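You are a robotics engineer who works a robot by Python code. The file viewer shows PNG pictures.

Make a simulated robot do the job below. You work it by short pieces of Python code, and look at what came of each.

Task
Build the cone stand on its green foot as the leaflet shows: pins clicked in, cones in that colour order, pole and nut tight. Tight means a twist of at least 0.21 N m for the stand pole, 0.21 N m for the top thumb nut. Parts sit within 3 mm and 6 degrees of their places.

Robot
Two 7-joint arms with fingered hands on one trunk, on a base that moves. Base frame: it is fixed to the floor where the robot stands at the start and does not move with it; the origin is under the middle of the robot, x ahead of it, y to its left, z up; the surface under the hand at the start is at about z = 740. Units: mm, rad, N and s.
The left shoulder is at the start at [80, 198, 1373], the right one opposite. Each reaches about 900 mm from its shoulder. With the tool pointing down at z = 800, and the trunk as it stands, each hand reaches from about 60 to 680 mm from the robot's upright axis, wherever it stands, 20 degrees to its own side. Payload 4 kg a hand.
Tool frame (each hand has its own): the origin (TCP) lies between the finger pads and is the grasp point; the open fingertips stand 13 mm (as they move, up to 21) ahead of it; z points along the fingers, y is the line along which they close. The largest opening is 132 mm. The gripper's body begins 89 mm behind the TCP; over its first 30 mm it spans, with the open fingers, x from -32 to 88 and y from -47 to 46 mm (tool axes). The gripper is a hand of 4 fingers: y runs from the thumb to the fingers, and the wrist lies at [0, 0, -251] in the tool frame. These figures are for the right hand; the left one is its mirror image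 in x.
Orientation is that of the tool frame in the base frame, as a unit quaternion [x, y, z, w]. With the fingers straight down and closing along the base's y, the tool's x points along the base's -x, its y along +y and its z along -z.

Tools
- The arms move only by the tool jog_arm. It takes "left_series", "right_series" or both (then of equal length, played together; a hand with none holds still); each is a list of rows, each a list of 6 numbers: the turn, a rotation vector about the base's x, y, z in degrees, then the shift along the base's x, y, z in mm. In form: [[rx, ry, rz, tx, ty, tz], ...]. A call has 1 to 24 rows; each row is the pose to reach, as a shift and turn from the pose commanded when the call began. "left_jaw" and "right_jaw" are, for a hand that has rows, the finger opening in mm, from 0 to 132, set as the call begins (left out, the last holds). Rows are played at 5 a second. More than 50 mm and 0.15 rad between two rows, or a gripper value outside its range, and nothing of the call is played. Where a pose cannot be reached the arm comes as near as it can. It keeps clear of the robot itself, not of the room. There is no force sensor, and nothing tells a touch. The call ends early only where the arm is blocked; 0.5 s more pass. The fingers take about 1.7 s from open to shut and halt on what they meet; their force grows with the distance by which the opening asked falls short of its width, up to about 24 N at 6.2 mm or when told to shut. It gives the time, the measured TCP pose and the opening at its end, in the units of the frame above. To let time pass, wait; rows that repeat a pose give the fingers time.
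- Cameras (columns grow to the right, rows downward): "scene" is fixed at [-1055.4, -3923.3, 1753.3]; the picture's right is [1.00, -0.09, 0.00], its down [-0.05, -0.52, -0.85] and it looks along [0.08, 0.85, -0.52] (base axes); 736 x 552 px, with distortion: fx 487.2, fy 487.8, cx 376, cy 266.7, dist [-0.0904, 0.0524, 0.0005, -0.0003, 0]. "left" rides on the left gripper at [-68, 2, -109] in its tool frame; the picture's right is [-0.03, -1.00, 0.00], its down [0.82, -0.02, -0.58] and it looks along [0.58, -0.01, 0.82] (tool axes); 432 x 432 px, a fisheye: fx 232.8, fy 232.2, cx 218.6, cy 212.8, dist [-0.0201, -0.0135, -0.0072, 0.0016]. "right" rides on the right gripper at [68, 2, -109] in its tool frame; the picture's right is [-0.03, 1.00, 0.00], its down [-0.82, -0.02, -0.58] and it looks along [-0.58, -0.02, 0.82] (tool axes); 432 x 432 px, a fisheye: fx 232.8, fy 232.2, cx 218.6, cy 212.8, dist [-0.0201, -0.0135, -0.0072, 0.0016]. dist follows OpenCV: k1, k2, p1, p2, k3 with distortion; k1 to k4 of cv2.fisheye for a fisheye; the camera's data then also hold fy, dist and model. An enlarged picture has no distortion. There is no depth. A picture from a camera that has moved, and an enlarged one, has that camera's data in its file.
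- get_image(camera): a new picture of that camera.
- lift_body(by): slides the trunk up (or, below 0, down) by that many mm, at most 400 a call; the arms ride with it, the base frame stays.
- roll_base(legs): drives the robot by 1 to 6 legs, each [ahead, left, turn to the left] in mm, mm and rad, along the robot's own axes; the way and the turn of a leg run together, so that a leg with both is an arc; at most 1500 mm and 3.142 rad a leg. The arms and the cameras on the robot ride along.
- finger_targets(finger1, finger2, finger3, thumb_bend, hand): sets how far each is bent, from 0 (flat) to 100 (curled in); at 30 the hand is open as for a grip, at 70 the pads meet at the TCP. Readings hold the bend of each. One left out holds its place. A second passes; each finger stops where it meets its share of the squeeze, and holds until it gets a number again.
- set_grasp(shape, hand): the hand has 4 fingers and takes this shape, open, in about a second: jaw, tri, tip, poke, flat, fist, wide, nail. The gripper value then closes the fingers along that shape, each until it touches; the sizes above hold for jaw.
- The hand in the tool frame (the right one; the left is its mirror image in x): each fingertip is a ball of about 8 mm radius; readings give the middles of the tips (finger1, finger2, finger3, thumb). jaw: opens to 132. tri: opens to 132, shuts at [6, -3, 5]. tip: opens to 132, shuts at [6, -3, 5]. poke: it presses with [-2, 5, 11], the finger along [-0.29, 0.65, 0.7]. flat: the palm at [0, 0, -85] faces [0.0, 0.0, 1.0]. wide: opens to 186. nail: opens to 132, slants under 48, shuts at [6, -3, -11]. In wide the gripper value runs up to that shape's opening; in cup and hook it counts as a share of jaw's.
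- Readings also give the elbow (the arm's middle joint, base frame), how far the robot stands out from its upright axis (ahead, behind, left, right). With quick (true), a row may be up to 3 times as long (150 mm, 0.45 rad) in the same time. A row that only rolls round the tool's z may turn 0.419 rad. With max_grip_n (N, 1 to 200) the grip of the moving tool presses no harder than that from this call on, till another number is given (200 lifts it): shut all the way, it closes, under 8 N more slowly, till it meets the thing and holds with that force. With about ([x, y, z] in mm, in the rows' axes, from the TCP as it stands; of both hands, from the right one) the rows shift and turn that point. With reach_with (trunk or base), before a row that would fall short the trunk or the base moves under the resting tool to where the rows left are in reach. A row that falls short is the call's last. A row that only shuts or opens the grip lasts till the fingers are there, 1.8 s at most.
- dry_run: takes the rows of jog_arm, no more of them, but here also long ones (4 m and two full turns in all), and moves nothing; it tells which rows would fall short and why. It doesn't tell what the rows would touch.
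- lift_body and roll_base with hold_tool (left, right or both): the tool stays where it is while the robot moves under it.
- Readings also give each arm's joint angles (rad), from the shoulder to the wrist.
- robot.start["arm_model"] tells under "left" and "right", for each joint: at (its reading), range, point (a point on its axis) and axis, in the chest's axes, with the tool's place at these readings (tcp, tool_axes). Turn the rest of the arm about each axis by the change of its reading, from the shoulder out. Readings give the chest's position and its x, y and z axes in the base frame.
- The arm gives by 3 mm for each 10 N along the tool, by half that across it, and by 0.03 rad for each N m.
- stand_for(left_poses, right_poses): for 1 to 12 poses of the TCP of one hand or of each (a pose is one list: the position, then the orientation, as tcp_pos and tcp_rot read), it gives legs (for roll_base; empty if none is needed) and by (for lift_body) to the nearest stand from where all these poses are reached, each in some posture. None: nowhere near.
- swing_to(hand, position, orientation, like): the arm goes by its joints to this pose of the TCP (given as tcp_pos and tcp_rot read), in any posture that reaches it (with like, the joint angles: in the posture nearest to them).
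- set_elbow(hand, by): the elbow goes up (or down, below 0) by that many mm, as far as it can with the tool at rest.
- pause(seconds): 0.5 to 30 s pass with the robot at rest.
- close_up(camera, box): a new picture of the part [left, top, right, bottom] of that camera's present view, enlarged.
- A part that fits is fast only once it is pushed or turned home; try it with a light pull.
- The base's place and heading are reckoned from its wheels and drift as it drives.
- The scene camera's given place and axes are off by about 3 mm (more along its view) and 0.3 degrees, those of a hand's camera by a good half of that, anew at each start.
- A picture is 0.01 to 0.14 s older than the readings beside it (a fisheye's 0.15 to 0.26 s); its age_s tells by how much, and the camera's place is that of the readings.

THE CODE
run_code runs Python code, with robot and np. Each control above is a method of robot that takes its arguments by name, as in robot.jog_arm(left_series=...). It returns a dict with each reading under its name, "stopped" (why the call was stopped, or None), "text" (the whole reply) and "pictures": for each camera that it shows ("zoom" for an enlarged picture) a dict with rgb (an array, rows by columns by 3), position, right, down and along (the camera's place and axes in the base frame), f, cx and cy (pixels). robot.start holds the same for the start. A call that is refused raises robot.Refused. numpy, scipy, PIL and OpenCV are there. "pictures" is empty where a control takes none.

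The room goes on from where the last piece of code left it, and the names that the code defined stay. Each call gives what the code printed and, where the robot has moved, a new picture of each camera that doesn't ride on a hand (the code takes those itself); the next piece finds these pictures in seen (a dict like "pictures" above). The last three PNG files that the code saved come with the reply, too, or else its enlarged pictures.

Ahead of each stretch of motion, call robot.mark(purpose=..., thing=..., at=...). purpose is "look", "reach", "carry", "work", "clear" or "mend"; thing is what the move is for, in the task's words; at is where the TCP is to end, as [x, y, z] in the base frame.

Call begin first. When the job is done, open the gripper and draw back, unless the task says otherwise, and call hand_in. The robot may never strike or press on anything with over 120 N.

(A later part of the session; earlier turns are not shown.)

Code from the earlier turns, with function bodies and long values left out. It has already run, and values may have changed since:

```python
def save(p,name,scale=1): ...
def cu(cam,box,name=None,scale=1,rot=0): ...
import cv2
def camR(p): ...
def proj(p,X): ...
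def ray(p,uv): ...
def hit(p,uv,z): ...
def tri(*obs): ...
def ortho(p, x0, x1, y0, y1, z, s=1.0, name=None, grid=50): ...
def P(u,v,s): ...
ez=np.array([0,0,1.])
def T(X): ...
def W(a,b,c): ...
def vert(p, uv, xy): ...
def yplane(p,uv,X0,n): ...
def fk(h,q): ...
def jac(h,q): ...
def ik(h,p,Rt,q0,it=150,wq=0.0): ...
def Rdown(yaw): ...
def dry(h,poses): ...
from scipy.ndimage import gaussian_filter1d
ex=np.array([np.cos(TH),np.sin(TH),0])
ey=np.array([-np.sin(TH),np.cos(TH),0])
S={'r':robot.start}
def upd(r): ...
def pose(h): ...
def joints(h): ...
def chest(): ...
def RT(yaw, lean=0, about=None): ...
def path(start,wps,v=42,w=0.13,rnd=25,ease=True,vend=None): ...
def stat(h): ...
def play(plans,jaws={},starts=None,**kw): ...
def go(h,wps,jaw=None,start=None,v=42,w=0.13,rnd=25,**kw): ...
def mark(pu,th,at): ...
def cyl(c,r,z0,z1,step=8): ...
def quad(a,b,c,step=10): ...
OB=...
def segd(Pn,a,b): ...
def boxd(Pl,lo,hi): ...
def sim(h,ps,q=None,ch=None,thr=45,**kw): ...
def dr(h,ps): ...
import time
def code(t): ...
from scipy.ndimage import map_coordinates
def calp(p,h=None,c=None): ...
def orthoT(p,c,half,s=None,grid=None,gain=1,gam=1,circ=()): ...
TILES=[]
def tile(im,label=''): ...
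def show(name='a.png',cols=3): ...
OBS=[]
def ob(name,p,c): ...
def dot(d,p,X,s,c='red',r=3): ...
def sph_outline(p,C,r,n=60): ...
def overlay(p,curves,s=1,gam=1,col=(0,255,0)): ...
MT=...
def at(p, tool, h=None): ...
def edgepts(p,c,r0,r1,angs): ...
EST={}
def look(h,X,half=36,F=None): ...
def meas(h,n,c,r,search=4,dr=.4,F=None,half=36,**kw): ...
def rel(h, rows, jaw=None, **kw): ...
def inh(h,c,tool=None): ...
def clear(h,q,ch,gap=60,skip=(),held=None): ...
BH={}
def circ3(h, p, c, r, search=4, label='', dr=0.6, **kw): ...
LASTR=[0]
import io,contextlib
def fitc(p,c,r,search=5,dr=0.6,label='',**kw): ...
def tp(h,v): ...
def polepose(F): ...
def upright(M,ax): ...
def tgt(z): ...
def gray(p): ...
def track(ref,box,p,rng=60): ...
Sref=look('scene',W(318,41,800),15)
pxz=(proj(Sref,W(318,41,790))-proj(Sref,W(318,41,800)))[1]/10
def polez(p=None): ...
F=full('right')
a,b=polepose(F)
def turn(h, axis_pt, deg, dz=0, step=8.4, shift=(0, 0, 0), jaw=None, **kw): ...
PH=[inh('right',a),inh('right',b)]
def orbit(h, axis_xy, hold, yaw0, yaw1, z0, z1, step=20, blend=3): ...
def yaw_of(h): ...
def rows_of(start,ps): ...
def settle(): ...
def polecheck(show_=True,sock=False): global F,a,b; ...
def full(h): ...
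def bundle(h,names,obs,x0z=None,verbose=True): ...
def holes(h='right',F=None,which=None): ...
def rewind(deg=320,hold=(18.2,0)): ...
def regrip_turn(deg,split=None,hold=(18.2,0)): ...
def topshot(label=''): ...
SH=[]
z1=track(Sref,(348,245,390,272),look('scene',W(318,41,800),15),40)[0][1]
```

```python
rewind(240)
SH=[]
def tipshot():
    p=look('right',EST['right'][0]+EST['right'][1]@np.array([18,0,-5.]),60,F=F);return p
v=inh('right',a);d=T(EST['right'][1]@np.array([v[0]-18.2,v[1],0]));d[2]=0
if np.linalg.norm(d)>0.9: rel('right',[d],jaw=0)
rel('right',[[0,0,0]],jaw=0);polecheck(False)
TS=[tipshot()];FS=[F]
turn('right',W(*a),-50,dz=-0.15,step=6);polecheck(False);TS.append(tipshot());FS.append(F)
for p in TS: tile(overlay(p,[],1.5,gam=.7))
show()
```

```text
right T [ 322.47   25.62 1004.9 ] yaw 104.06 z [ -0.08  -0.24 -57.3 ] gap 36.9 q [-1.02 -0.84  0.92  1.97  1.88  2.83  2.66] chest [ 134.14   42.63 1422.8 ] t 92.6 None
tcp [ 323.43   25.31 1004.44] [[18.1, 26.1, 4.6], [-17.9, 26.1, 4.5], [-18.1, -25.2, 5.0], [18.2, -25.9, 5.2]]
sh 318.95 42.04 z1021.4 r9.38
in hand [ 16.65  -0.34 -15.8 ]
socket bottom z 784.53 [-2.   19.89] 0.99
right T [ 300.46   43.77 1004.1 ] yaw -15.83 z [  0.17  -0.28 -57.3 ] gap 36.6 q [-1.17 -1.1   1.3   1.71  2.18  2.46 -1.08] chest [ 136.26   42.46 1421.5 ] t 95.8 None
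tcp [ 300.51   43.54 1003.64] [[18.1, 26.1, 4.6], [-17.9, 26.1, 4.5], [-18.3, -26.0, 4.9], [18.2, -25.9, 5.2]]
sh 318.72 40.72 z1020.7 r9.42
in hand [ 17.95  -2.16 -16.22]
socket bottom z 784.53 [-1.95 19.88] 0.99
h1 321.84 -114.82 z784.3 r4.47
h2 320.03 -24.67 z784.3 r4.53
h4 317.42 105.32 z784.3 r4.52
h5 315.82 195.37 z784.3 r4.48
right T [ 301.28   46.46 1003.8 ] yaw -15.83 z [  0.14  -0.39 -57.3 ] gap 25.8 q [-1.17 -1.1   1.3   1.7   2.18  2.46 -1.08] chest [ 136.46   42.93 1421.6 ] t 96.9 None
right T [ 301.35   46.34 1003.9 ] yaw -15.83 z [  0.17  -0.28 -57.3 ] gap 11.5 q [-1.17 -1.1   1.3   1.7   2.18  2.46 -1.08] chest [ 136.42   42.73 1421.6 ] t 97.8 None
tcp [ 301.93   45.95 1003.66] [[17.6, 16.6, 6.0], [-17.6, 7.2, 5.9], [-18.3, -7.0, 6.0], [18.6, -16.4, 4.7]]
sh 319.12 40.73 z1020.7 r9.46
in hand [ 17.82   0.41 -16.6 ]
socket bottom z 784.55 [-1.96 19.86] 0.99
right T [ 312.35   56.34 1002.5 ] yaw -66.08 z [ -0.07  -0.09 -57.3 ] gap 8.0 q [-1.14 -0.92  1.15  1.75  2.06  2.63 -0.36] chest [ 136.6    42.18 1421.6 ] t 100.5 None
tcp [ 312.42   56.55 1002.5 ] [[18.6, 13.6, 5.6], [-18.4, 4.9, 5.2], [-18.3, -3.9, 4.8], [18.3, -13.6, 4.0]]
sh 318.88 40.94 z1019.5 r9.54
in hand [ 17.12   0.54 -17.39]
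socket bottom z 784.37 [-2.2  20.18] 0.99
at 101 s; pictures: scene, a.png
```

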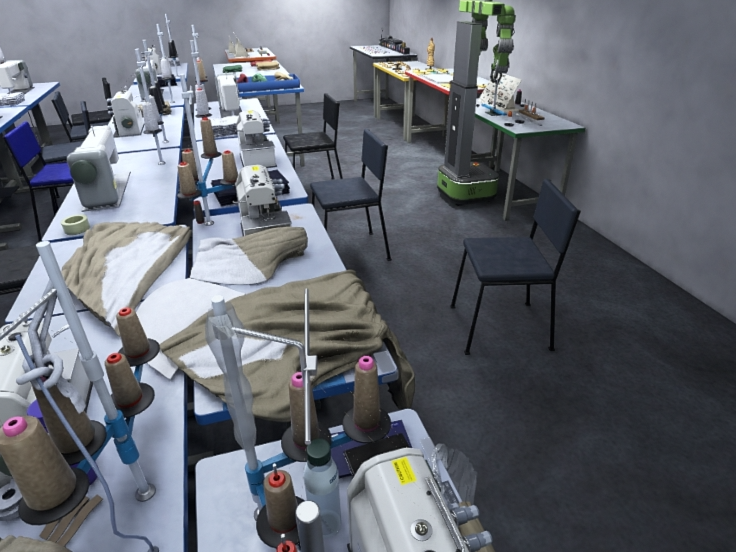

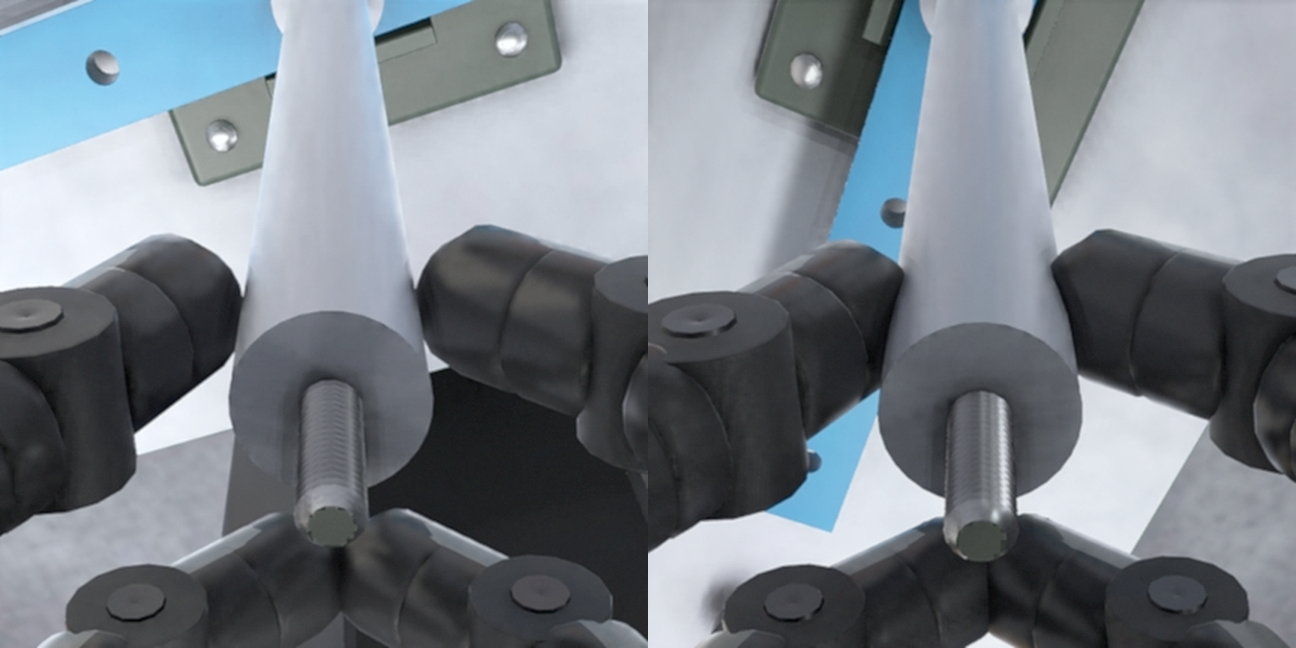

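```python
turn('right',W(*a),-60,dz=-0.1,step=6);polecheck(False);TS.append(tipshot());FS.append(F)
for p in TS[-2:]: tile(overlay(p,[],1.5,gam=.7))
show();save(polez(),'c.png',1.5)
```

```text
right T [ 330.12   53.73 1001.8 ] yaw -125.95 z [ -0.4    0.09 -57.3 ] gap 8.0 q [-1.06 -0.82  1.03  1.79  2.    2.69  0.55] chest [ 133.71   41.19 1427.7 ] t 103.4 None
tcp [ 329.47   54.18 1002.1 ] [[18.6, 13.6, 5.6], [-18.4, 4.9, 5.2], [-18.3, -3.9, 4.8], [18.3, -13.6, 4.0]]
sh 319.38 40.82 z1019.2 r9.53
in hand [ 17.     0.52 -17.3 ]
socket bottom z 784.11 [-1.74 20.65] 0.98
socket bottom z 784.11 [-1.73 20.65] 0.98
at 104 s; pictures: scene, a.png, c.png
```

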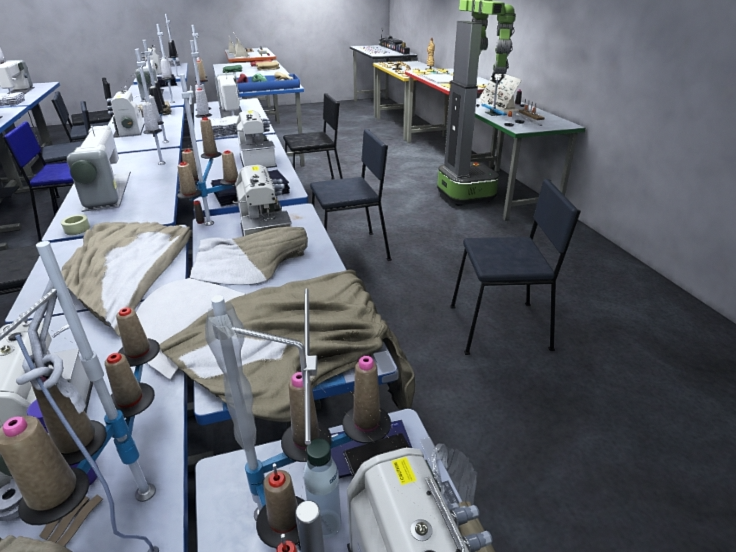

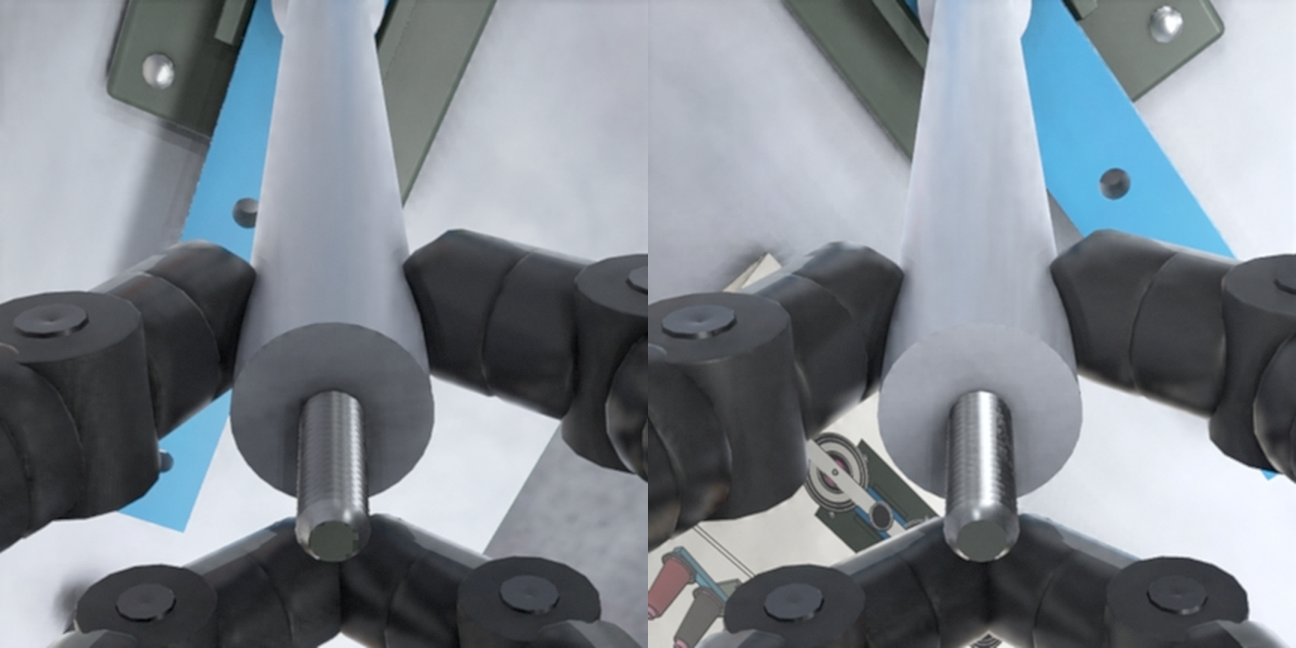

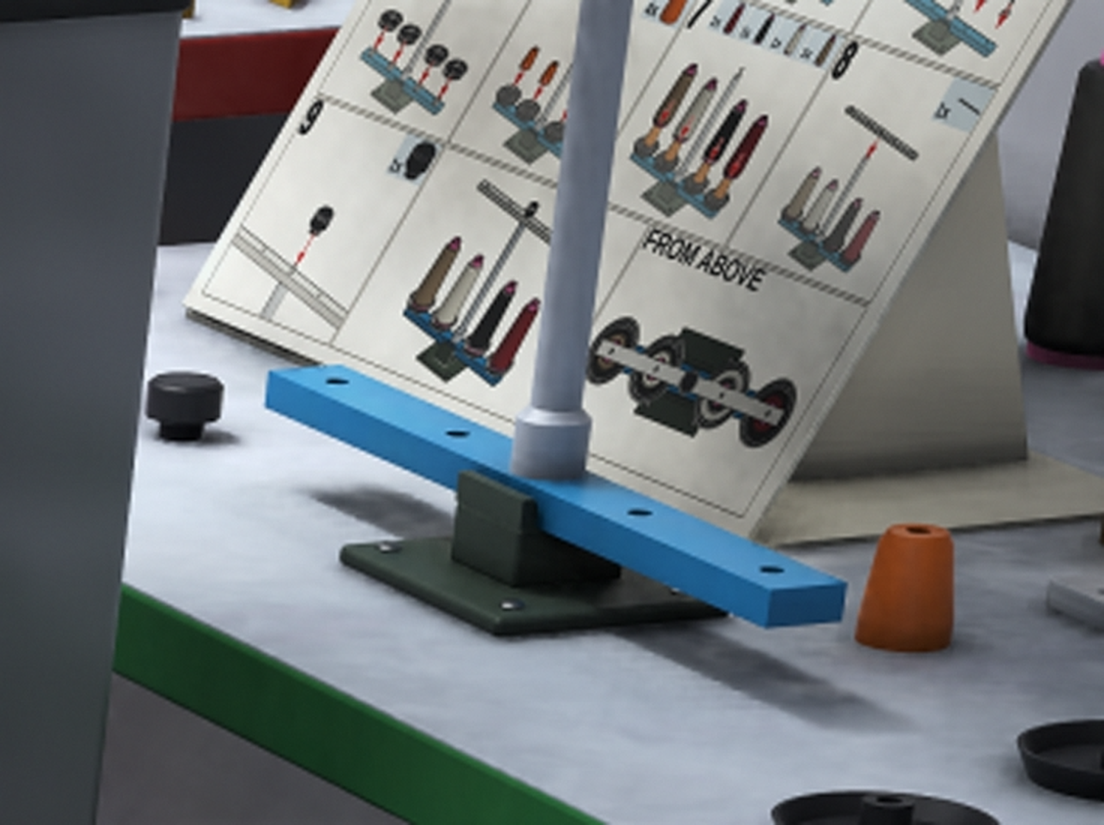

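```python
turn('right',W(*a),-70,dz=-0.1,step=6);polecheck(False);TS.append(tipshot());FS.append(F)
for p in TS[-2:]: tile(overlay(p,[],1.5,gam=.7))
show();save(polez(),'c.png',1.5)
```

```text
right T [ 334.61   37.01 1001.9 ] yaw 163.94 z [ -0.06  -0.22 -57.3 ] gap 7.1 q [-1.01 -0.74  0.86  1.95  1.83  2.88  1.55] chest [ 135.57   40.36 1428.4 ] t 106.8 None
tcp [ 334.71   36.26 1002.28] [[18.6, 13.6, 5.6], [-18.4, 4.9, 5.2], [-18.4, -4.3, 4.2], [18.4, -13.9, 5.3]]
sh 318.79 40.91 z1019.3 r9.48
in hand [ 16.48   0.03 -16.8 ]
socket bottom z 783.86 [-2.07 21.11] 0.99
socket bottom z 783.86 [-2.07 21.11] 0.99
at 107 s; pictures: scene, a.png, c.png
```

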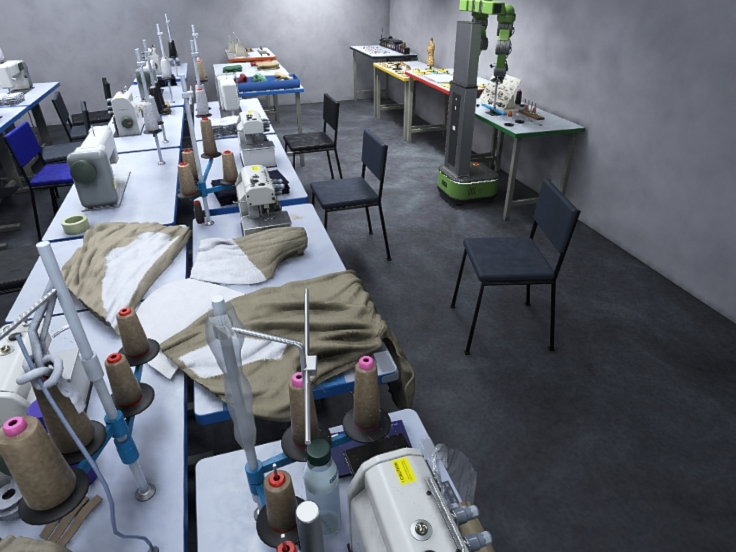

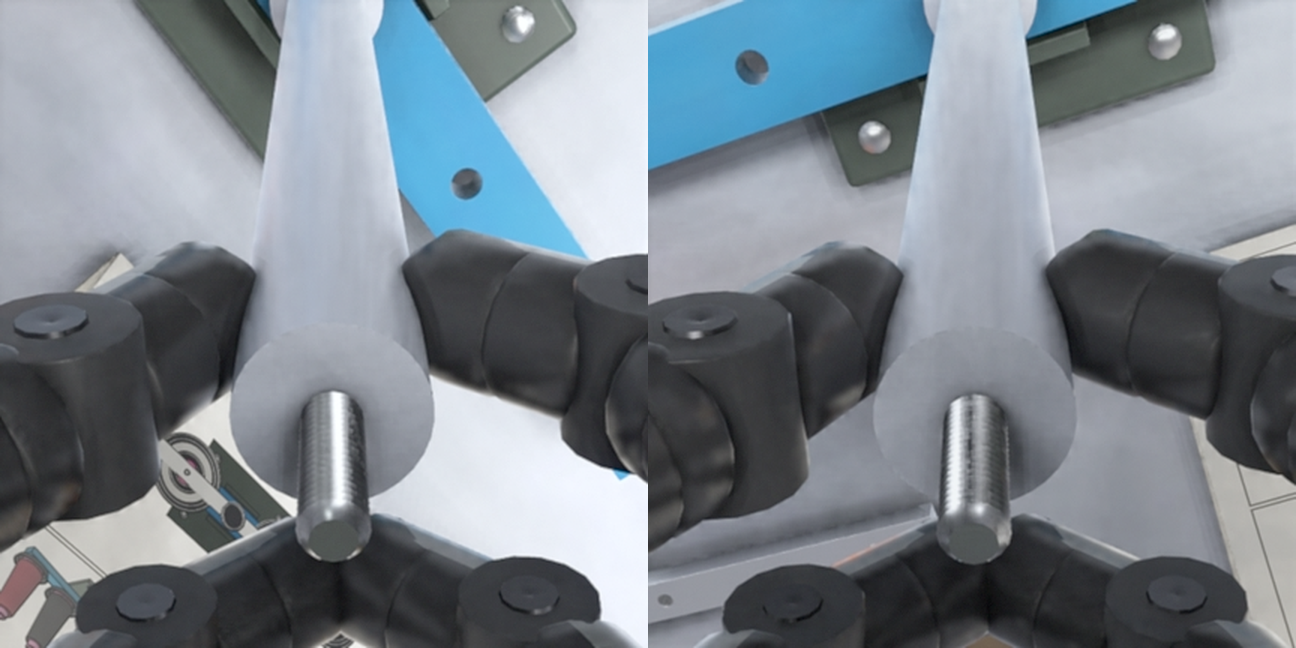

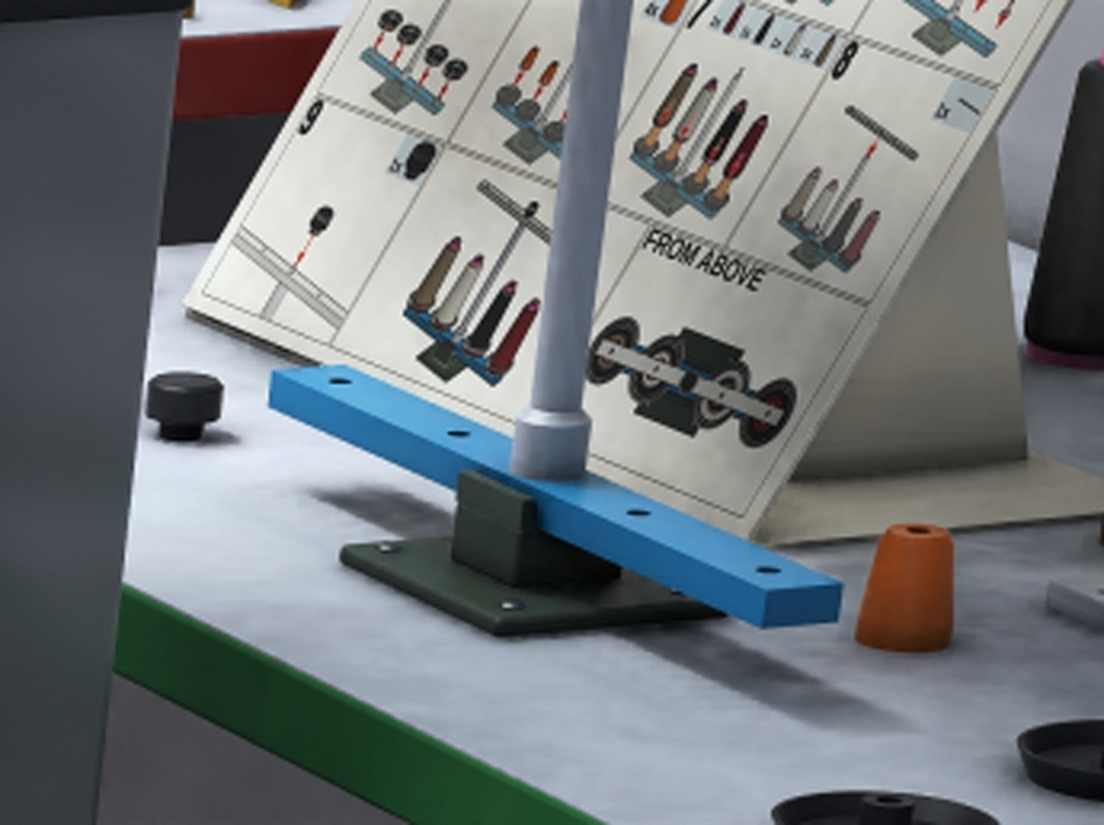

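```python
SZ=[look('scene',W(318,41,800),15)]
turn('right',W(*a),-35,dz=-0.05,step=5);polecheck(False);TS.append(tipshot());FS.append(F)
SZ.append(look('scene',W(318,41,800),15));print(track(SZ[0],(346,268,392,290),SZ[1],8))
for p in TS[-2:]: tile(overlay(p,[],1.5,gam=.7))
show();save(polez(),'c.png',1.5)
```

```text
right T [ 329.01   27.72 1002.3 ] yaw 129.23 z [ -0.32  -0.07 -57.3 ] gap 7.2 q [-1.   -0.74  0.8   2.01  1.84  2.87  2.16] chest [ 133.84   41.78 1430.5 ] t 109.1 None
tcp [ 329.58   28.38 1002.7 ] [[18.6, 13.6, 5.6], [-18.4, 4.9, 5.2], [-18.4, -4.3, 4.2], [18.4, -13.9, 5.3]]
sh 318.73 41.54 z1019.7 r9.45
in hand [ 16.81  -0.11 -16.5 ]
socket bottom z 783.81 [-2.18 21.21] 0.99
(array([-0.16,  0.1 ]), np.float32(0.99712884))
socket bottom z 783.81 [-2.18 21.21] 0.99
at 110 s; pictures: scene, a.png, c.png
```

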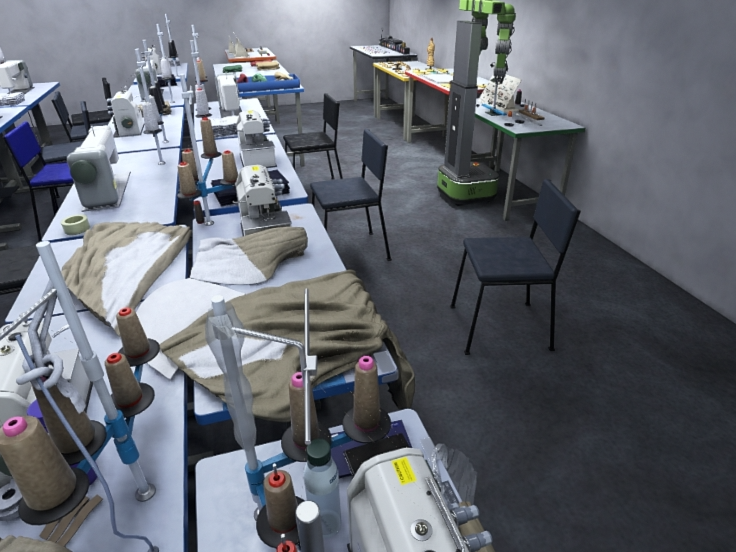

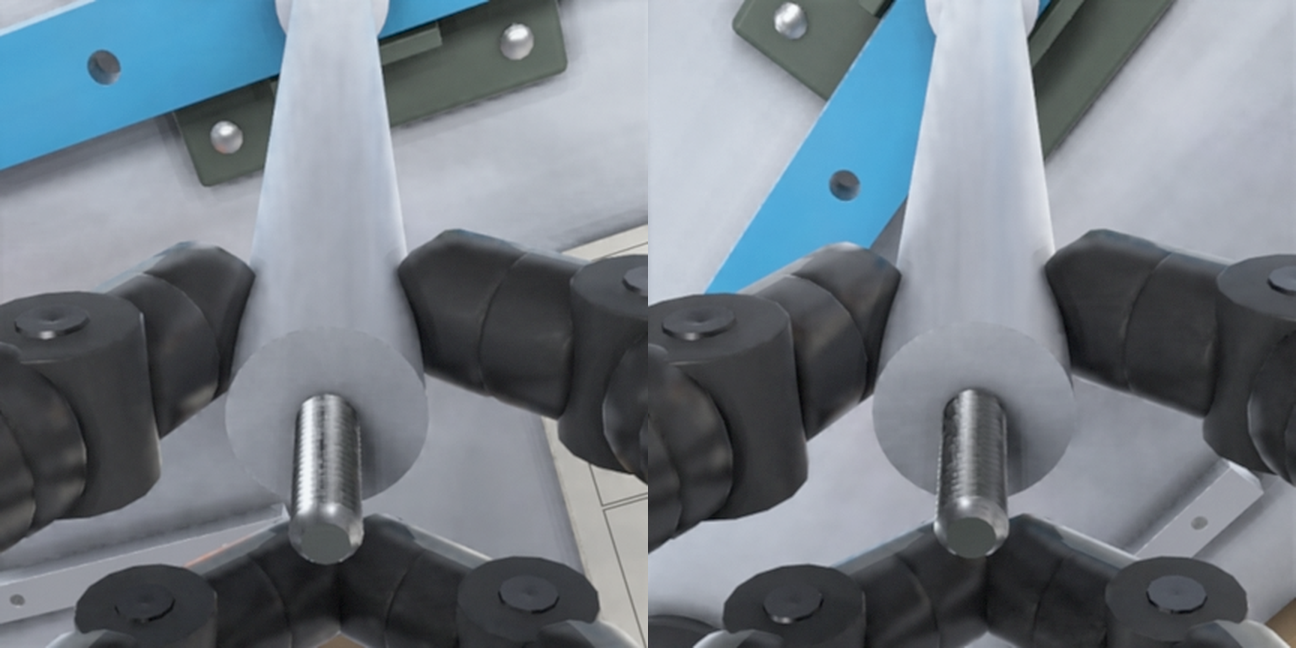

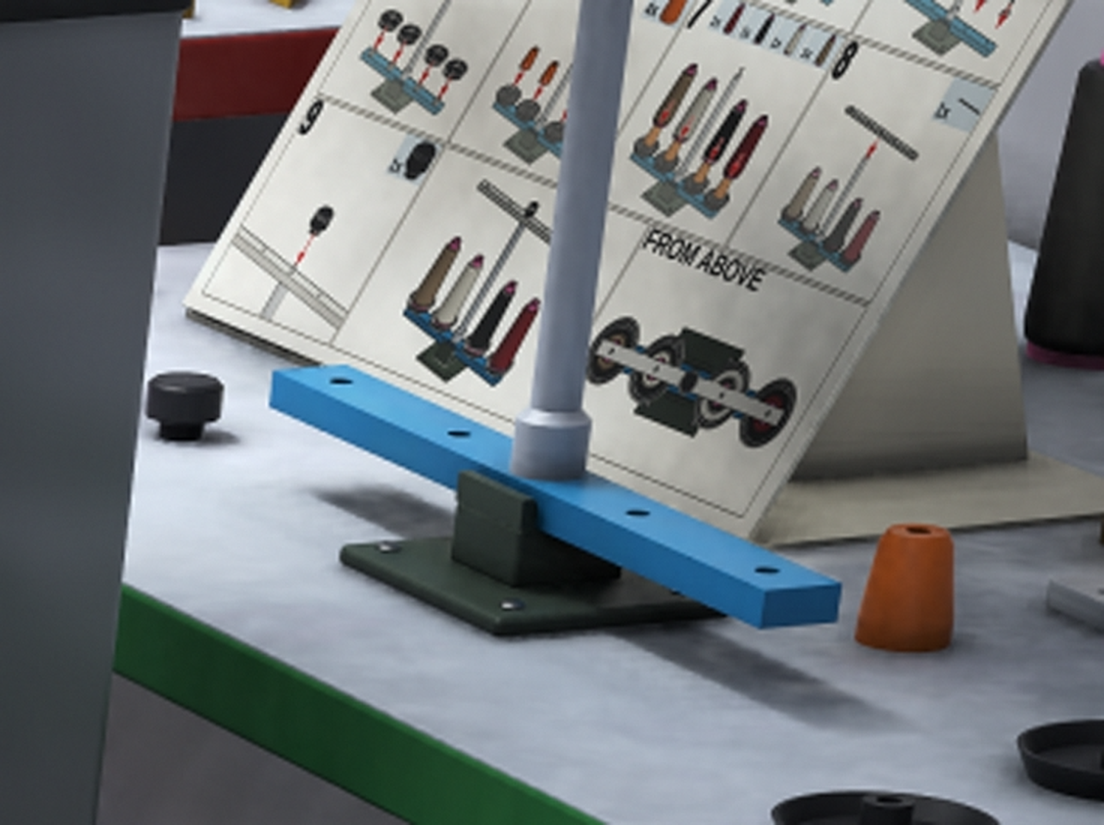

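```python
def facets(p,c,r,ns=(12,16,20,24,32),arc=None,w=0.5):
    g=cv2.GaussianBlur(p['rgb'].astype(np.float32),(0,0),0.8)
    an=np.radians(np.arange(0,360,1.0));rr=np.linspace(r-w,r+w,41)
    X=W(*c)+(np.cos(an)[:,None,None]*ex+np.sin(an)[:,None,None]*ey)*rr[None,:,None]
    uv=proj(p,X);I=np.stack([map_coordinates(g[...,k],[uv[...,1],uv[...,0]],order=1) for k in range(3)],-1)
    d=np.linalg.norm(np.gradient(I,axis=1),axis=-1)**3;rad=(d*rr).sum(1)/d.sum(1);wt=np.minimum(d.max(1)**(1/3),np.percentile(d.max(1)**(1/3),50))
    res=rad-gaussian_filter1d(rad,8,mode='wrap');res=np.clip(res,-.1,.1)
    return {n:(round(float(abs(z_))*1000,1),round(float(np.degrees(np.angle(z_))/n%(360/n)),1)) for n in ns for z_ in [(res*wt*np.exp(1j*n*an)).sum()/wt.sum()*2]}
def polerot(p):
    tool=p['tool'];c=T(tool[0]+tool[1]@np.array([17,0.3,-17.]))
    with contextlib.redirect_stdout(io.StringIO()):
        c=fitc(p,c,9.5,2,.4,tl=False);r1=LASTR[0];c2=fitc(p,c+[0,0,19.5],2.0,2,.2,tl=False);r2=LASTR[0]
    x=T(tool[1][:,0]);print('yaw %.1f'%np.degrees(np.arctan2(x[1],x[0])),facets(p,c,r1,(20,24,28,32,36,48)),facets(p,c2,r2,(12,14,16),w=.35))
for p in TS: polerot(p)
p=look('right',W(*a)+[0,0,8],26,F=F);polerot(p);save(p,'a.png',2)
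```

```text
yaw -15.9 {20: (7.2, 8.2), 24: (5.7, 2.6), 28: (4.6, 4.8), 32: (9.5, 10.8), 36: (3.6, 4.3), 48: (4.5, 4.8)} {12: (25.4, 14.6), 14: (5.1, 9.6), 16: (14.5, 18.1)}
yaw -66.0 {20: (4.1, 7.5), 24: (7.5, 3.2), 28: (3.3, 6.2), 32: (11.7, 8.5), 36: (7.3, 5.3), 48: (0.5, 6.8)} {12: (2.1, 23.6), 14: (8.8, 17.1), 16: (11.0, 18.5)}
yaw -125.6 {20: (11.4, 0.6), 24: (4.0, 10.9), 28: (5.2, 9.1), 32: (15.6, 6.2), 36: (7.3, 5.9), 48: (1.4, 1.0)} {12: (5.4, 17.9), 14: (10.7, 13.2), 16: (5.1, 21.0)}
yaw 164.0 {20: (9.3, 4.2), 24: (2.5, 1.0), 28: (9.2, 6.1), 32: (5.2, 5.2), 36: (8.0, 5.1), 48: (2.3, 6.4)} {12: (5.5, 15.2), 14: (6.7, 9.2), 16: (8.1, 19.8)}
yaw 129.4 {20: (2.3, 3.4), 24: (7.2, 11.6), 28: (7.2, 12.6), 32: (17.7, 2.7), 36: (10.6, 6.9), 48: (7.9, 4.4)} {12: (15.9, 19.1), 14: (6.1, 16.6), 16: (12.9, 2.1)}
yaw 129.4 {20: (2.8, 8.0), 24: (6.3, 9.0), 28: (9.5, 10.6), 32: (17.8, 2.6), 36: (2.1, 8.5), 48: (6.8, 3.8)} {12: (11.2, 11.1), 14: (11.3, 13.6), 16: (12.2, 2.2)}
at 110 s; pictures: a.png
```

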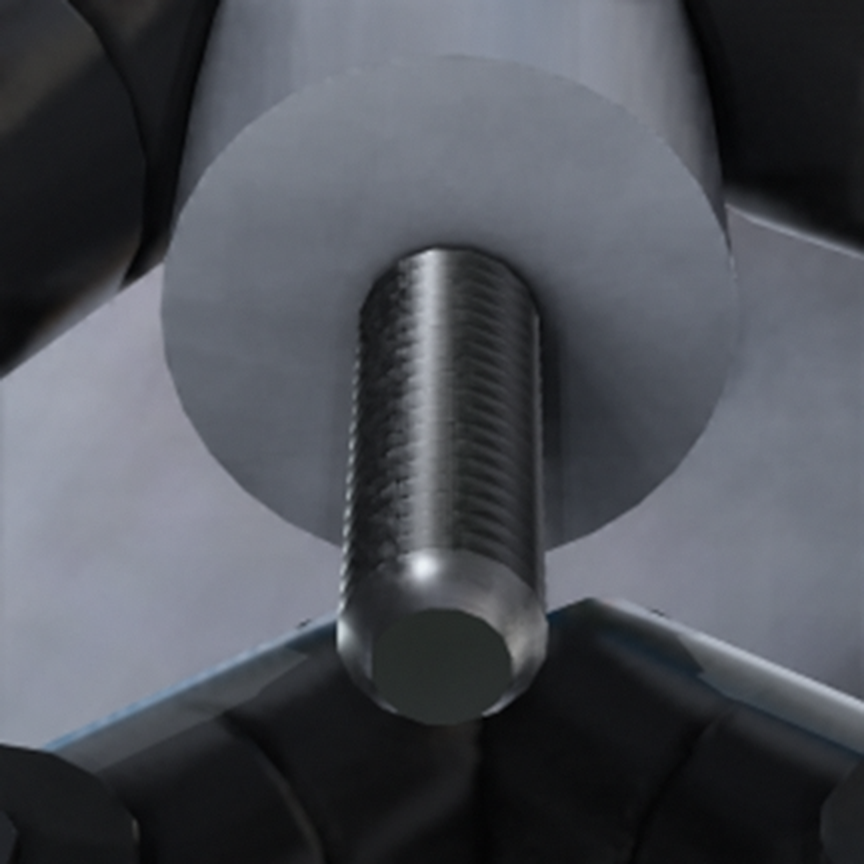

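```python
Sh0=look('scene',W(330,30,1090),22)
z0=inh('right',a)[2]
def handrise():
    p=look('scene',W(330,30,1090),22);s_=(proj(p,W(330,30,1100))-proj(p,W(330,30,1110)))[1]/10
    d,c=track(Sh0,(300,130,440,260),p,40);print('hand rose %.2f'%(-d[1]/s_),d,c);return p
rel('right',[[0,0,3],[0,0,6],[0,0,9],[0,0,11]])
handrise()
polecheck(False);print('slip',inh('right',a)[2]-z0)
save(handrise(),'c.png',1.5)
```

```text
right T [ 329.67   28.39 1008.6 ] yaw 129.23 z [  0.05  -0.57 -57.3 ] gap 6.7 q [-1.02 -0.83  0.93  1.94  1.91  2.79  2.25] chest [ 136.81   42.64 1433.4 ] t 110.9 None
hand rose 12.09 [  6.2  -24.04] 0.99245965
tcp [ 330.53   28.28 1009.33] [[18.6, 13.6, 5.6], [-18.4, 4.9, 5.2], [-18.4, -4.3, 4.2], [18.8, -14.4, 5.2]]
sh 317.42 44.61 z1026.2 r8.90
in hand [ 17.65  -0.03 -10.7 ]
socket bottom z 783.83 [-2.12 21.18] 0.99
slip 5.806498477839238
hand rose 12.11 [  6.35 -24.08] 0.99085003
at 111 s; pictures: scene, c.png
```

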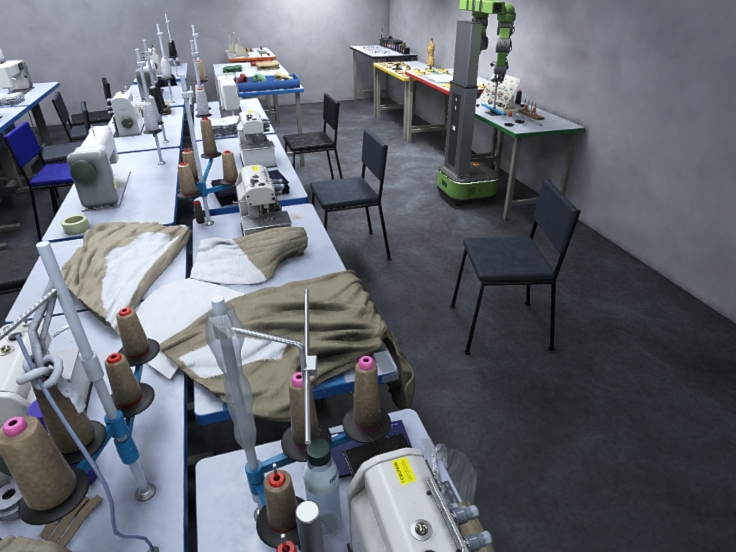

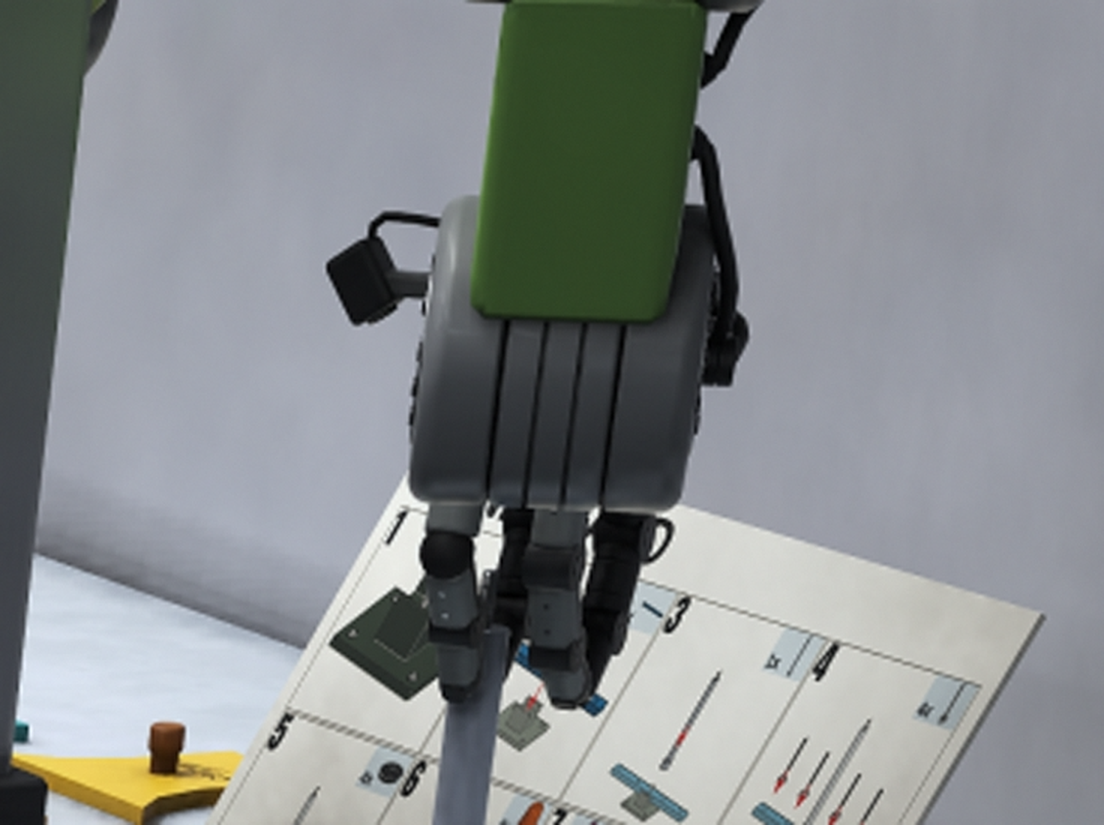

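```python
def polez_hand():
    global F,a
    F=full('right');c=T(W(318.8,41,1019.5));p=look('right',W(*c),36,F=F)
    with contextlib.redirect_stdout(io.StringIO()):
        c=circ3('right',p,c,9.5,5,'sh',dr=1.0);c=circ3('right',p,c,9.5,2,'sh')
    a=c;TILES.clear();v=inh('right',c);print('tcp',T(EST['right'][0]),'shoulder in hand',v,S['r']['right_fingertips'],S['r']['right_bend']);return v
polez_hand();p1=tipshot()
r=upd(robot.finger_targets(finger1=100,finger2=55,finger3=55,thumb_bend=100,hand='right'));print(r['text'].split('time:')[0])
upd(robot.pause(seconds=1.5))
polez_hand();p2=tipshot()
for p in (p1,p2): tile(overlay(p,[],1.5,gam=.7))
show()
```

```text
tcp [ 330.53   28.28 1009.33] shoulder in hand [17.27 -0.05 -9.98] [[18.6, 13.6, 5.6], [-18.4, 4.9, 5.2], [-18.4, -4.3, 4.2], [18.8, -14.4, 5.2]] [67.0, 71.0, 71.0, 66.0]

tcp [ 328.65   27.34 1013.61] shoulder in hand [16.67  1.28 -6.18] [[18.1, 15.5, 6.8], [-17.6, 24.5, 5.3], [-18.1, -24.0, 5.5], [18.0, -13.2, 6.3]] [65.0, 60.0, 60.0, 68.0]
at 115 s; pictures: scene, a.png
```

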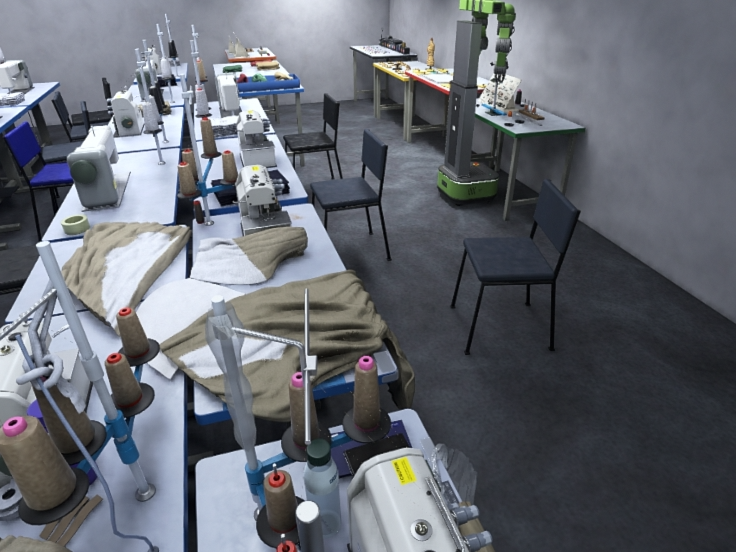

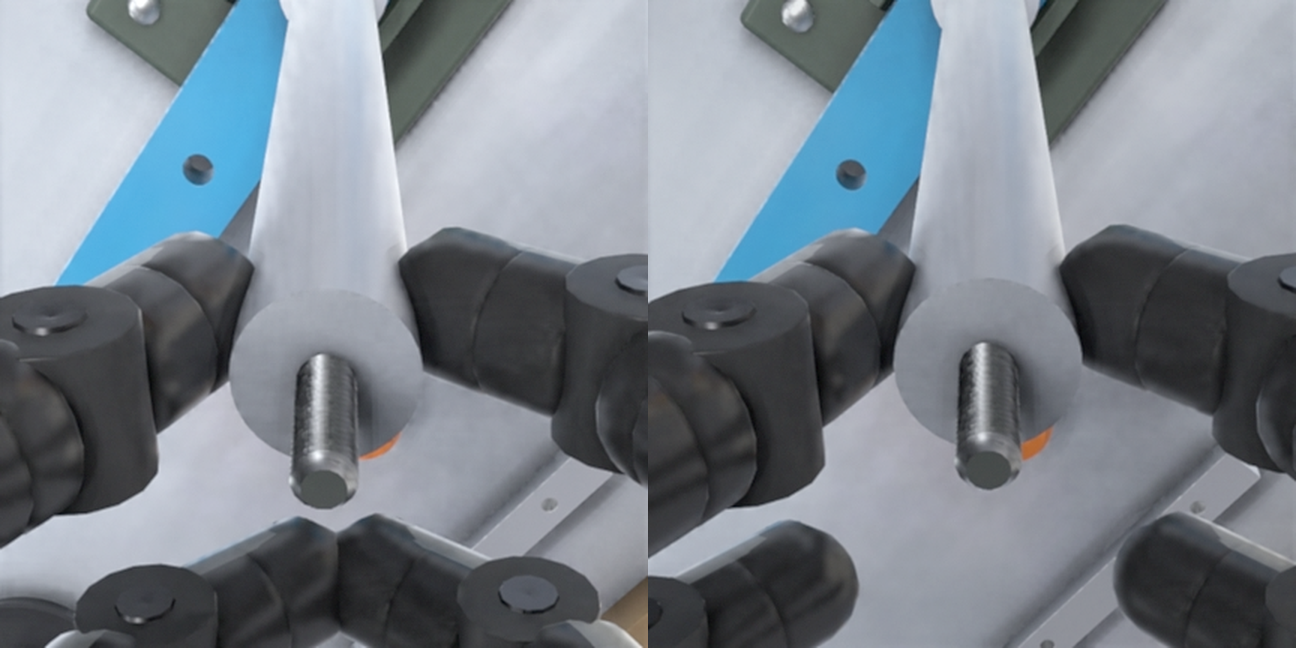

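```python
OB['pole']=cyl((318.8,41),9.5,784,1039)
OB['bar']=np.vstack([quad((303,-139,784),(335,-139,784),(303,221,784),8)])
OB['or1']=cyl((414,-64),15,740,781)
PC=np.array([318.8,41.0])
def side(psi,phi,z,back=0):
    # wrist at azimuth psi from the pole, tool phi from straight down, camera on top
    u=np.cos(np.radians(psi))*ex+np.sin(np.radians(psi))*ey;ph=np.radians(phi)
    zt=-u*np.sin(ph)-ez*np.cos(ph);xt=-u*np.cos(ph)+ez*np.sin(ph);M=np.c_[xt,np.cross(zt,xt),zt]
    return W(PC[0],PC[1],z)+u*back-5*zt,M
wps=[side(-51,25,1005,45),side(-51,50,930,50),side(-51,76,830,42),side(-51,76,813,25)]
pl=path(EST['right'],wps,rnd=15)
q=sim('right',pl,gap=60,thr=60);dr('right',pl)
pl2=[side(-51,76,813,0)]+[side(ps_,76,813) for ps_ in range(-51,-106,-6)]
q2=sim('right',pl2,q=q,gap=30,thr=60,skip=('pole',));dr('right',pl[::2]+pl2)
for psi in (-51,-75,-100):
    qq,e,pts=ik('right',chest()[1].T@(side(psi,76,813)[0]-chest()[0]),chest()[1].T@side(psi,76,813)[1],q);print(psi,qq,e,T(chest()[0]+chest()[1]@pts[3]))
```

```text
right 13 rows; ik err 22.2 q [ 0.1   0.22 -0.35  1.09  2.86  2.68  1.13] {'pole': (18, 'fing', 0), 'pin1': (52, 'wrist', 11), 'bar': (19, 'fing', 12), 'or1': (37, 'body', 12)}
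right hand would fall short: row 12, 13, 14 (row 12: joint 5 at its end (1 is at the shoulder); short by 17.0 mm and 0.035 rad; another posture of the arm reaches the last pose; with reach_with the robot looks for a place from which the rows are in reach)
right 11 rows; ik err 52.2 q [ 1.18 -0.4  -0.21  1.37  2.86  2.5   1.06] {'bar': (4, 'fing', 10), 'or1': (47, 'body', 3)}
right hand would fall short: row 7, 8, 9, 10, 11, 12, 13, 14, 15, 16, 17, 18, 19 (row 7: joint 5 at its end (1 is at the shoulder); short by 29.0 mm and 0.052 rad; no clear posture reaches the last pose from here; it does with the base 100.0 mm ahead and 0.0 to the left; it does with the tool turned by [0.0, 0.07, 0.262] rad about the base axes; with reach_with the robot looks for a place from which the rows are in reach)
-51 [ 0.06  0.15 -0.35  1.19  2.86  2.72  1.14] 35.5665176463782 [ 240.22 -158.48 1095.11]
-75 [ 0.51 -0.09 -0.35  1.41  2.86  2.72  1.12] 52.213227093173245 [ 165.11 -130.18 1098.57]
-100 [ 1.08 -0.31 -0.34  1.44  2.86  2.54  1.06] 27.97938410757241 [ 155.15  -47.68 1117.69]
at 115 s; pictures: scene
```

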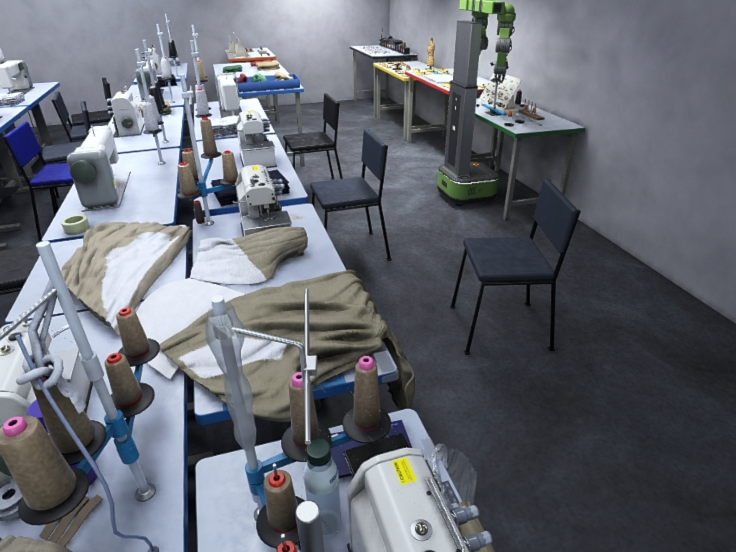

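```python
def side(psi,phi,z,back=0,h='right',flip=False):
    u=np.cos(np.radians(psi))*ex+np.sin(np.radians(psi))*ey;ph=np.radians(phi)
    zt=-u*np.sin(ph)-ez*np.cos(ph);xt=-u*np.cos(ph)+ez*np.sin(ph)
    if (h=='left')!=flip: xt=-xt
    M=np.c_[xt,np.cross(zt,xt),zt]
    return W(PC[0],PC[1],z)+u*back-5*zt,M
def coldist(h,q):
    p,M,pts,axs=fk(h,q);wr=p-251*M[:,2]
    Pn=np.array([pts[2],(pts[2]+pts[3])/2,pts[3],(pts[3]+wr)/2,wr])
    return boxd(Pn,(-150,-95,-1400),(-58,95,60)).min()
ch=chest()
def tryik(h,ps,q,chz=None):
    c=ch[0].copy()
    if chz: c[2]=chz
    q,e,pts=ik(h,ch[1].T@(ps[0]-c),ch[1].T@ps[1],q,it=80)
    cl=clear(h,q,(c,ch[1]),30,skip=('pole','bar','wall','pin2','pin3','black','red'));k=min(cl,key=lambda n:cl[n][0])
    return q,e,round(cl[k][0]),k,round(coldist(h,q))
t0=time.time()
for h,psis,qs in (('right',range(0,-131,-13),[-0.3,-0.2,0.3,1.2,2.4,2.4,1.0]),('left',range(50,141,10),[0,-0.2,0.3,1.2,-0.5,-2,-1.5])):
    for phi,z in ((76,813),(60,830),(76,900),(60,980),(75,985)):
        out=[];q=np.array(qs,float)
        for psi in psis:
            q1,e,c_,k,cd=tryik(h,side(psi,phi,z,h=h),qs)
            out.append('%d:%s'%(psi,('%d/%d'%(c_,cd)) if e<1 else 'x'))
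        print(h,phi,z,' '.join(out))
print(time.time()-t0)
```

```text
right 76 813 0:x -13:x -26:x -39:x -52:x -65:x -78:x -91:x -104:x -117:63/161 -130:x
right 60 830 0:-32/184 -13:18/176 -26:54/167 -39:x -52:x -65:x -78:x -91:x -104:x -117:x -130:x
right 76 900 0:x -13:24/176 -26:63/155 -39:73/137 -52:x -65:x -78:x -91:x -104:x -117:x -130:x
right 60 980 0:x -13:75/151 -26:111/141 -39:136/129 -52:148/116 -65:x -78:x -91:x -104:x -117:x -130:x
right 75 985 0:x -13:x -26:x -39:123/122 -52:x -65:x -78:x -91:x -104:x -117:x -130:x
left 76 813 50:-45/163 60:-15/139 70:19/117 80:49/94 90:22/72 100:18/54 110:35/74 120:x 130:x 140:x
left 60 830 50:11/121 60:38/108 70:68/95 80:81/82 90:80/69 100:78/56 110:87/42 120:x 130:x 140:x
left 76 900 50:-3/116 60:27/99 70:61/80 80:84/60 90:65/36 100:62/17 110:74/57 120:x 130:x 140:x
left 60 980 50:89/118 60:113/106 70:141/93 80:154/80 90:161/60 100:170/35 110:177/13 120:x 130:x 140:x
left 75 985 50:42/106 60:72/91 70:105/74 80:141/57 90:141/35 100:139/0 110:147/22 120:x 130:x 140:x
4.897246837615967
at 115 s; pictures: none, as the robot has not moved
```

```python
for h,psis,qs in (('right',range(10,-121,-10),[-0.3,-0.4,0.5,1.2,2.4,2.4,-1.0]),('left',range(30,131,10),[0,-0.4,0.5,1.2,0,-2,1.5])):
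    for phi,z,chz in ((42,806,1428),(48,807,1428),(55,808,1428),(48,807,1340),(55,808,1340)):
        out=[]
        for psi in psis:
            q1,e,c_,k,cd=tryik(h,side(psi,phi,z,h=h,flip=True),qs,chz)
            out.append('%d:%s'%(psi,('%d/%d'%(c_,cd)) if e<1 else 'x'))
        print(h,phi,z,chz,' '.join(out))
print(tryik('left',side(80,55,808,h='left',flip=True),[0,-0.4,0.5,1.2,0,-2,1.5]))
```

```text
right 42 806 1428 10:10/167 0:13/164 -10:31/161 -20:49/156 -30:x -40:x -50:x -60:x -70:x -80:x -90:x -100:x -110:x -120:76/165
right 48 807 1428 10:-15/170 0:-9/167 -10:16/162 -20:41/157 -30:x -40:x -50:x -60:x -70:x -80:x -90:x -100:x -110:x -120:75/162
right 55 808 1428 10:-44/180 0:-29/175 -10:6/169 -20:34/162 -30:x -40:x -50:x -60:x -70:x -80:x -90:x -100:x -110:x -120:72/131
right 48 807 1340 10:-15/166 0:-9/162 -10:16/157 -20:41/151 -30:26/145 -40:24/138 -50:x -60:x -70:x -80:x -90:x -100:x -110:x -120:75/162
right 55 808 1340 10:-44/165 0:-29/160 -10:6/155 -20:34/148 -30:15/142 -40:9/134 -50:x -60:x -70:x -80:x -90:x -100:x -110:x -120:72/129
left 42 806 1428 30:19/149 40:30/144 50:45/140 60:60/134 70:73/129 80:x 90:x 100:x 110:x 120:x 130:101/137
left 48 807 1428 30:3/144 40:19/137 50:35/130 60:53/123 70:70/117 80:75/112 90:x 100:x 110:x 120:97/163 130:x
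left 55 808 1428 30:-24/145 40:-6/134 50:16/124 60:42/113 70:63/103 80:72/93 90:80/85 100:85/82 110:94/102 120:x 130:x
left 48 807 1340 30:x 40:x 50:x 60:x 70:x 80:x 90:x 100:x 110:x 120:97/162 130:100/131
left 55 808 1340 30:x 40:x 50:x 60:x 70:x 80:x 90:x 100:x 110:x 120:97/140 130:x
(array([ 0.06, -0.91,  1.02,  0.82,  1.44, -1.65,  2.98]), np.float64(0.01629984445858337), 72, 'leaflet', 93)
at 115 s; pictures: none, as the robot has not moved
```

```python
def bywrist(wr,psi,phi,h='left'):
    M=side(psi,phi,0,h=h)[1];return W(*wr)+251*M[:,2],M
full('left');full('right')
wl=[bywrist((400,500,1290),205,3),bywrist((450,380,1230),160,12),bywrist((430,270,1130),110,32),side(92,54,850,52,'left'),side(96,58,818,40,'left')]
plL=path(EST['left'],wl,rnd=25)
qL=sim('left',plL,gap=60,thr=60);dr('left',plL)
q=joints('left');cd=[]
for a_,b_ in plL:
    q,e,_=ik('left',ch[1].T@(a_-ch[0]),ch[1].T@b_,q);cd.append(round(coldist('left',q)))
print(cd)
pl2=[side(ps_,58,809,0,'left') for ps_ in range(96,49,-5)]
sim('left',pl2,q=qL,gap=30,thr=60,skip=('pole',));dr('left',plL[::2]+pl2)
Rpin=RT(180)
gp=W(598.5,-138,880)-Rpin@np.array([18,0,5.])
plR=path(EST['right'],[(W(332,26,1062),None),(W(450,-70,1040),RT(155)),(gp+W(-25,0,60),Rpin),(gp,Rpin)],rnd=18)
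sim('right',plR,gap=60,thr=60);dr('right',plR)
```

```text
left 25 rows; ik err 0.1 q [ 0.64 -0.7   0.25  1.49  1.53 -2.07 -0.02] {'leaflet': (-1, 'fing', 16), 'pole': (29, 'fing', 21), 'white': (49, 'wrist', 24), 'bar': (15, 'fing', 24)}
left hand would fall short: row 11, 12, 13, 14 (row 11: the arm would meet the robot's body; short by 65.0 mm and 0.209 rad; no clear posture reaches the last pose from here; it does with the base 100.0 mm ahead and 0.0 to the left; it does with the tool turned by [-0.052, 0.14, -0.227] rad about the base axes; with reach_with the robot looks for a place from which the rows are in reach)
[114, 104, 94, 86, 80, 74, 70, 67, 66, 67, 69, 69, 67, 67, 69, 73, 79, 85, 87, 76, 58, 40, 23, 20, 22]
left 10 rows; ik err 0.0 q [-0.12 -0.3   0.26  1.18  1.6  -2.2   0.11] {'leaflet': (9, 'wrist', 9), 'bar': (0, 'fing', 5)}
left hand would fall short: row 11, 12, 13, 14, 15, 16, 17, 18, 19, 20 (row 11: the arm would meet the robot's body; short by 65.0 mm and 0.209 rad; another posture of the arm reaches the last pose; with reach_with the robot looks for a place from which the rows are in reach)
right 13 rows; ik err 0.2 q [-0.05 -0.23  0.93  0.9   2.51  1.95  0.98] {'pole': (18, 'fing', 0), 'pin1': (32, 'fing', 12), 'pin2': (17, 'fing', 12), 'pin3': (52, 'fing', 12)}
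every row is in reach
at 115 s; pictures: scene
```

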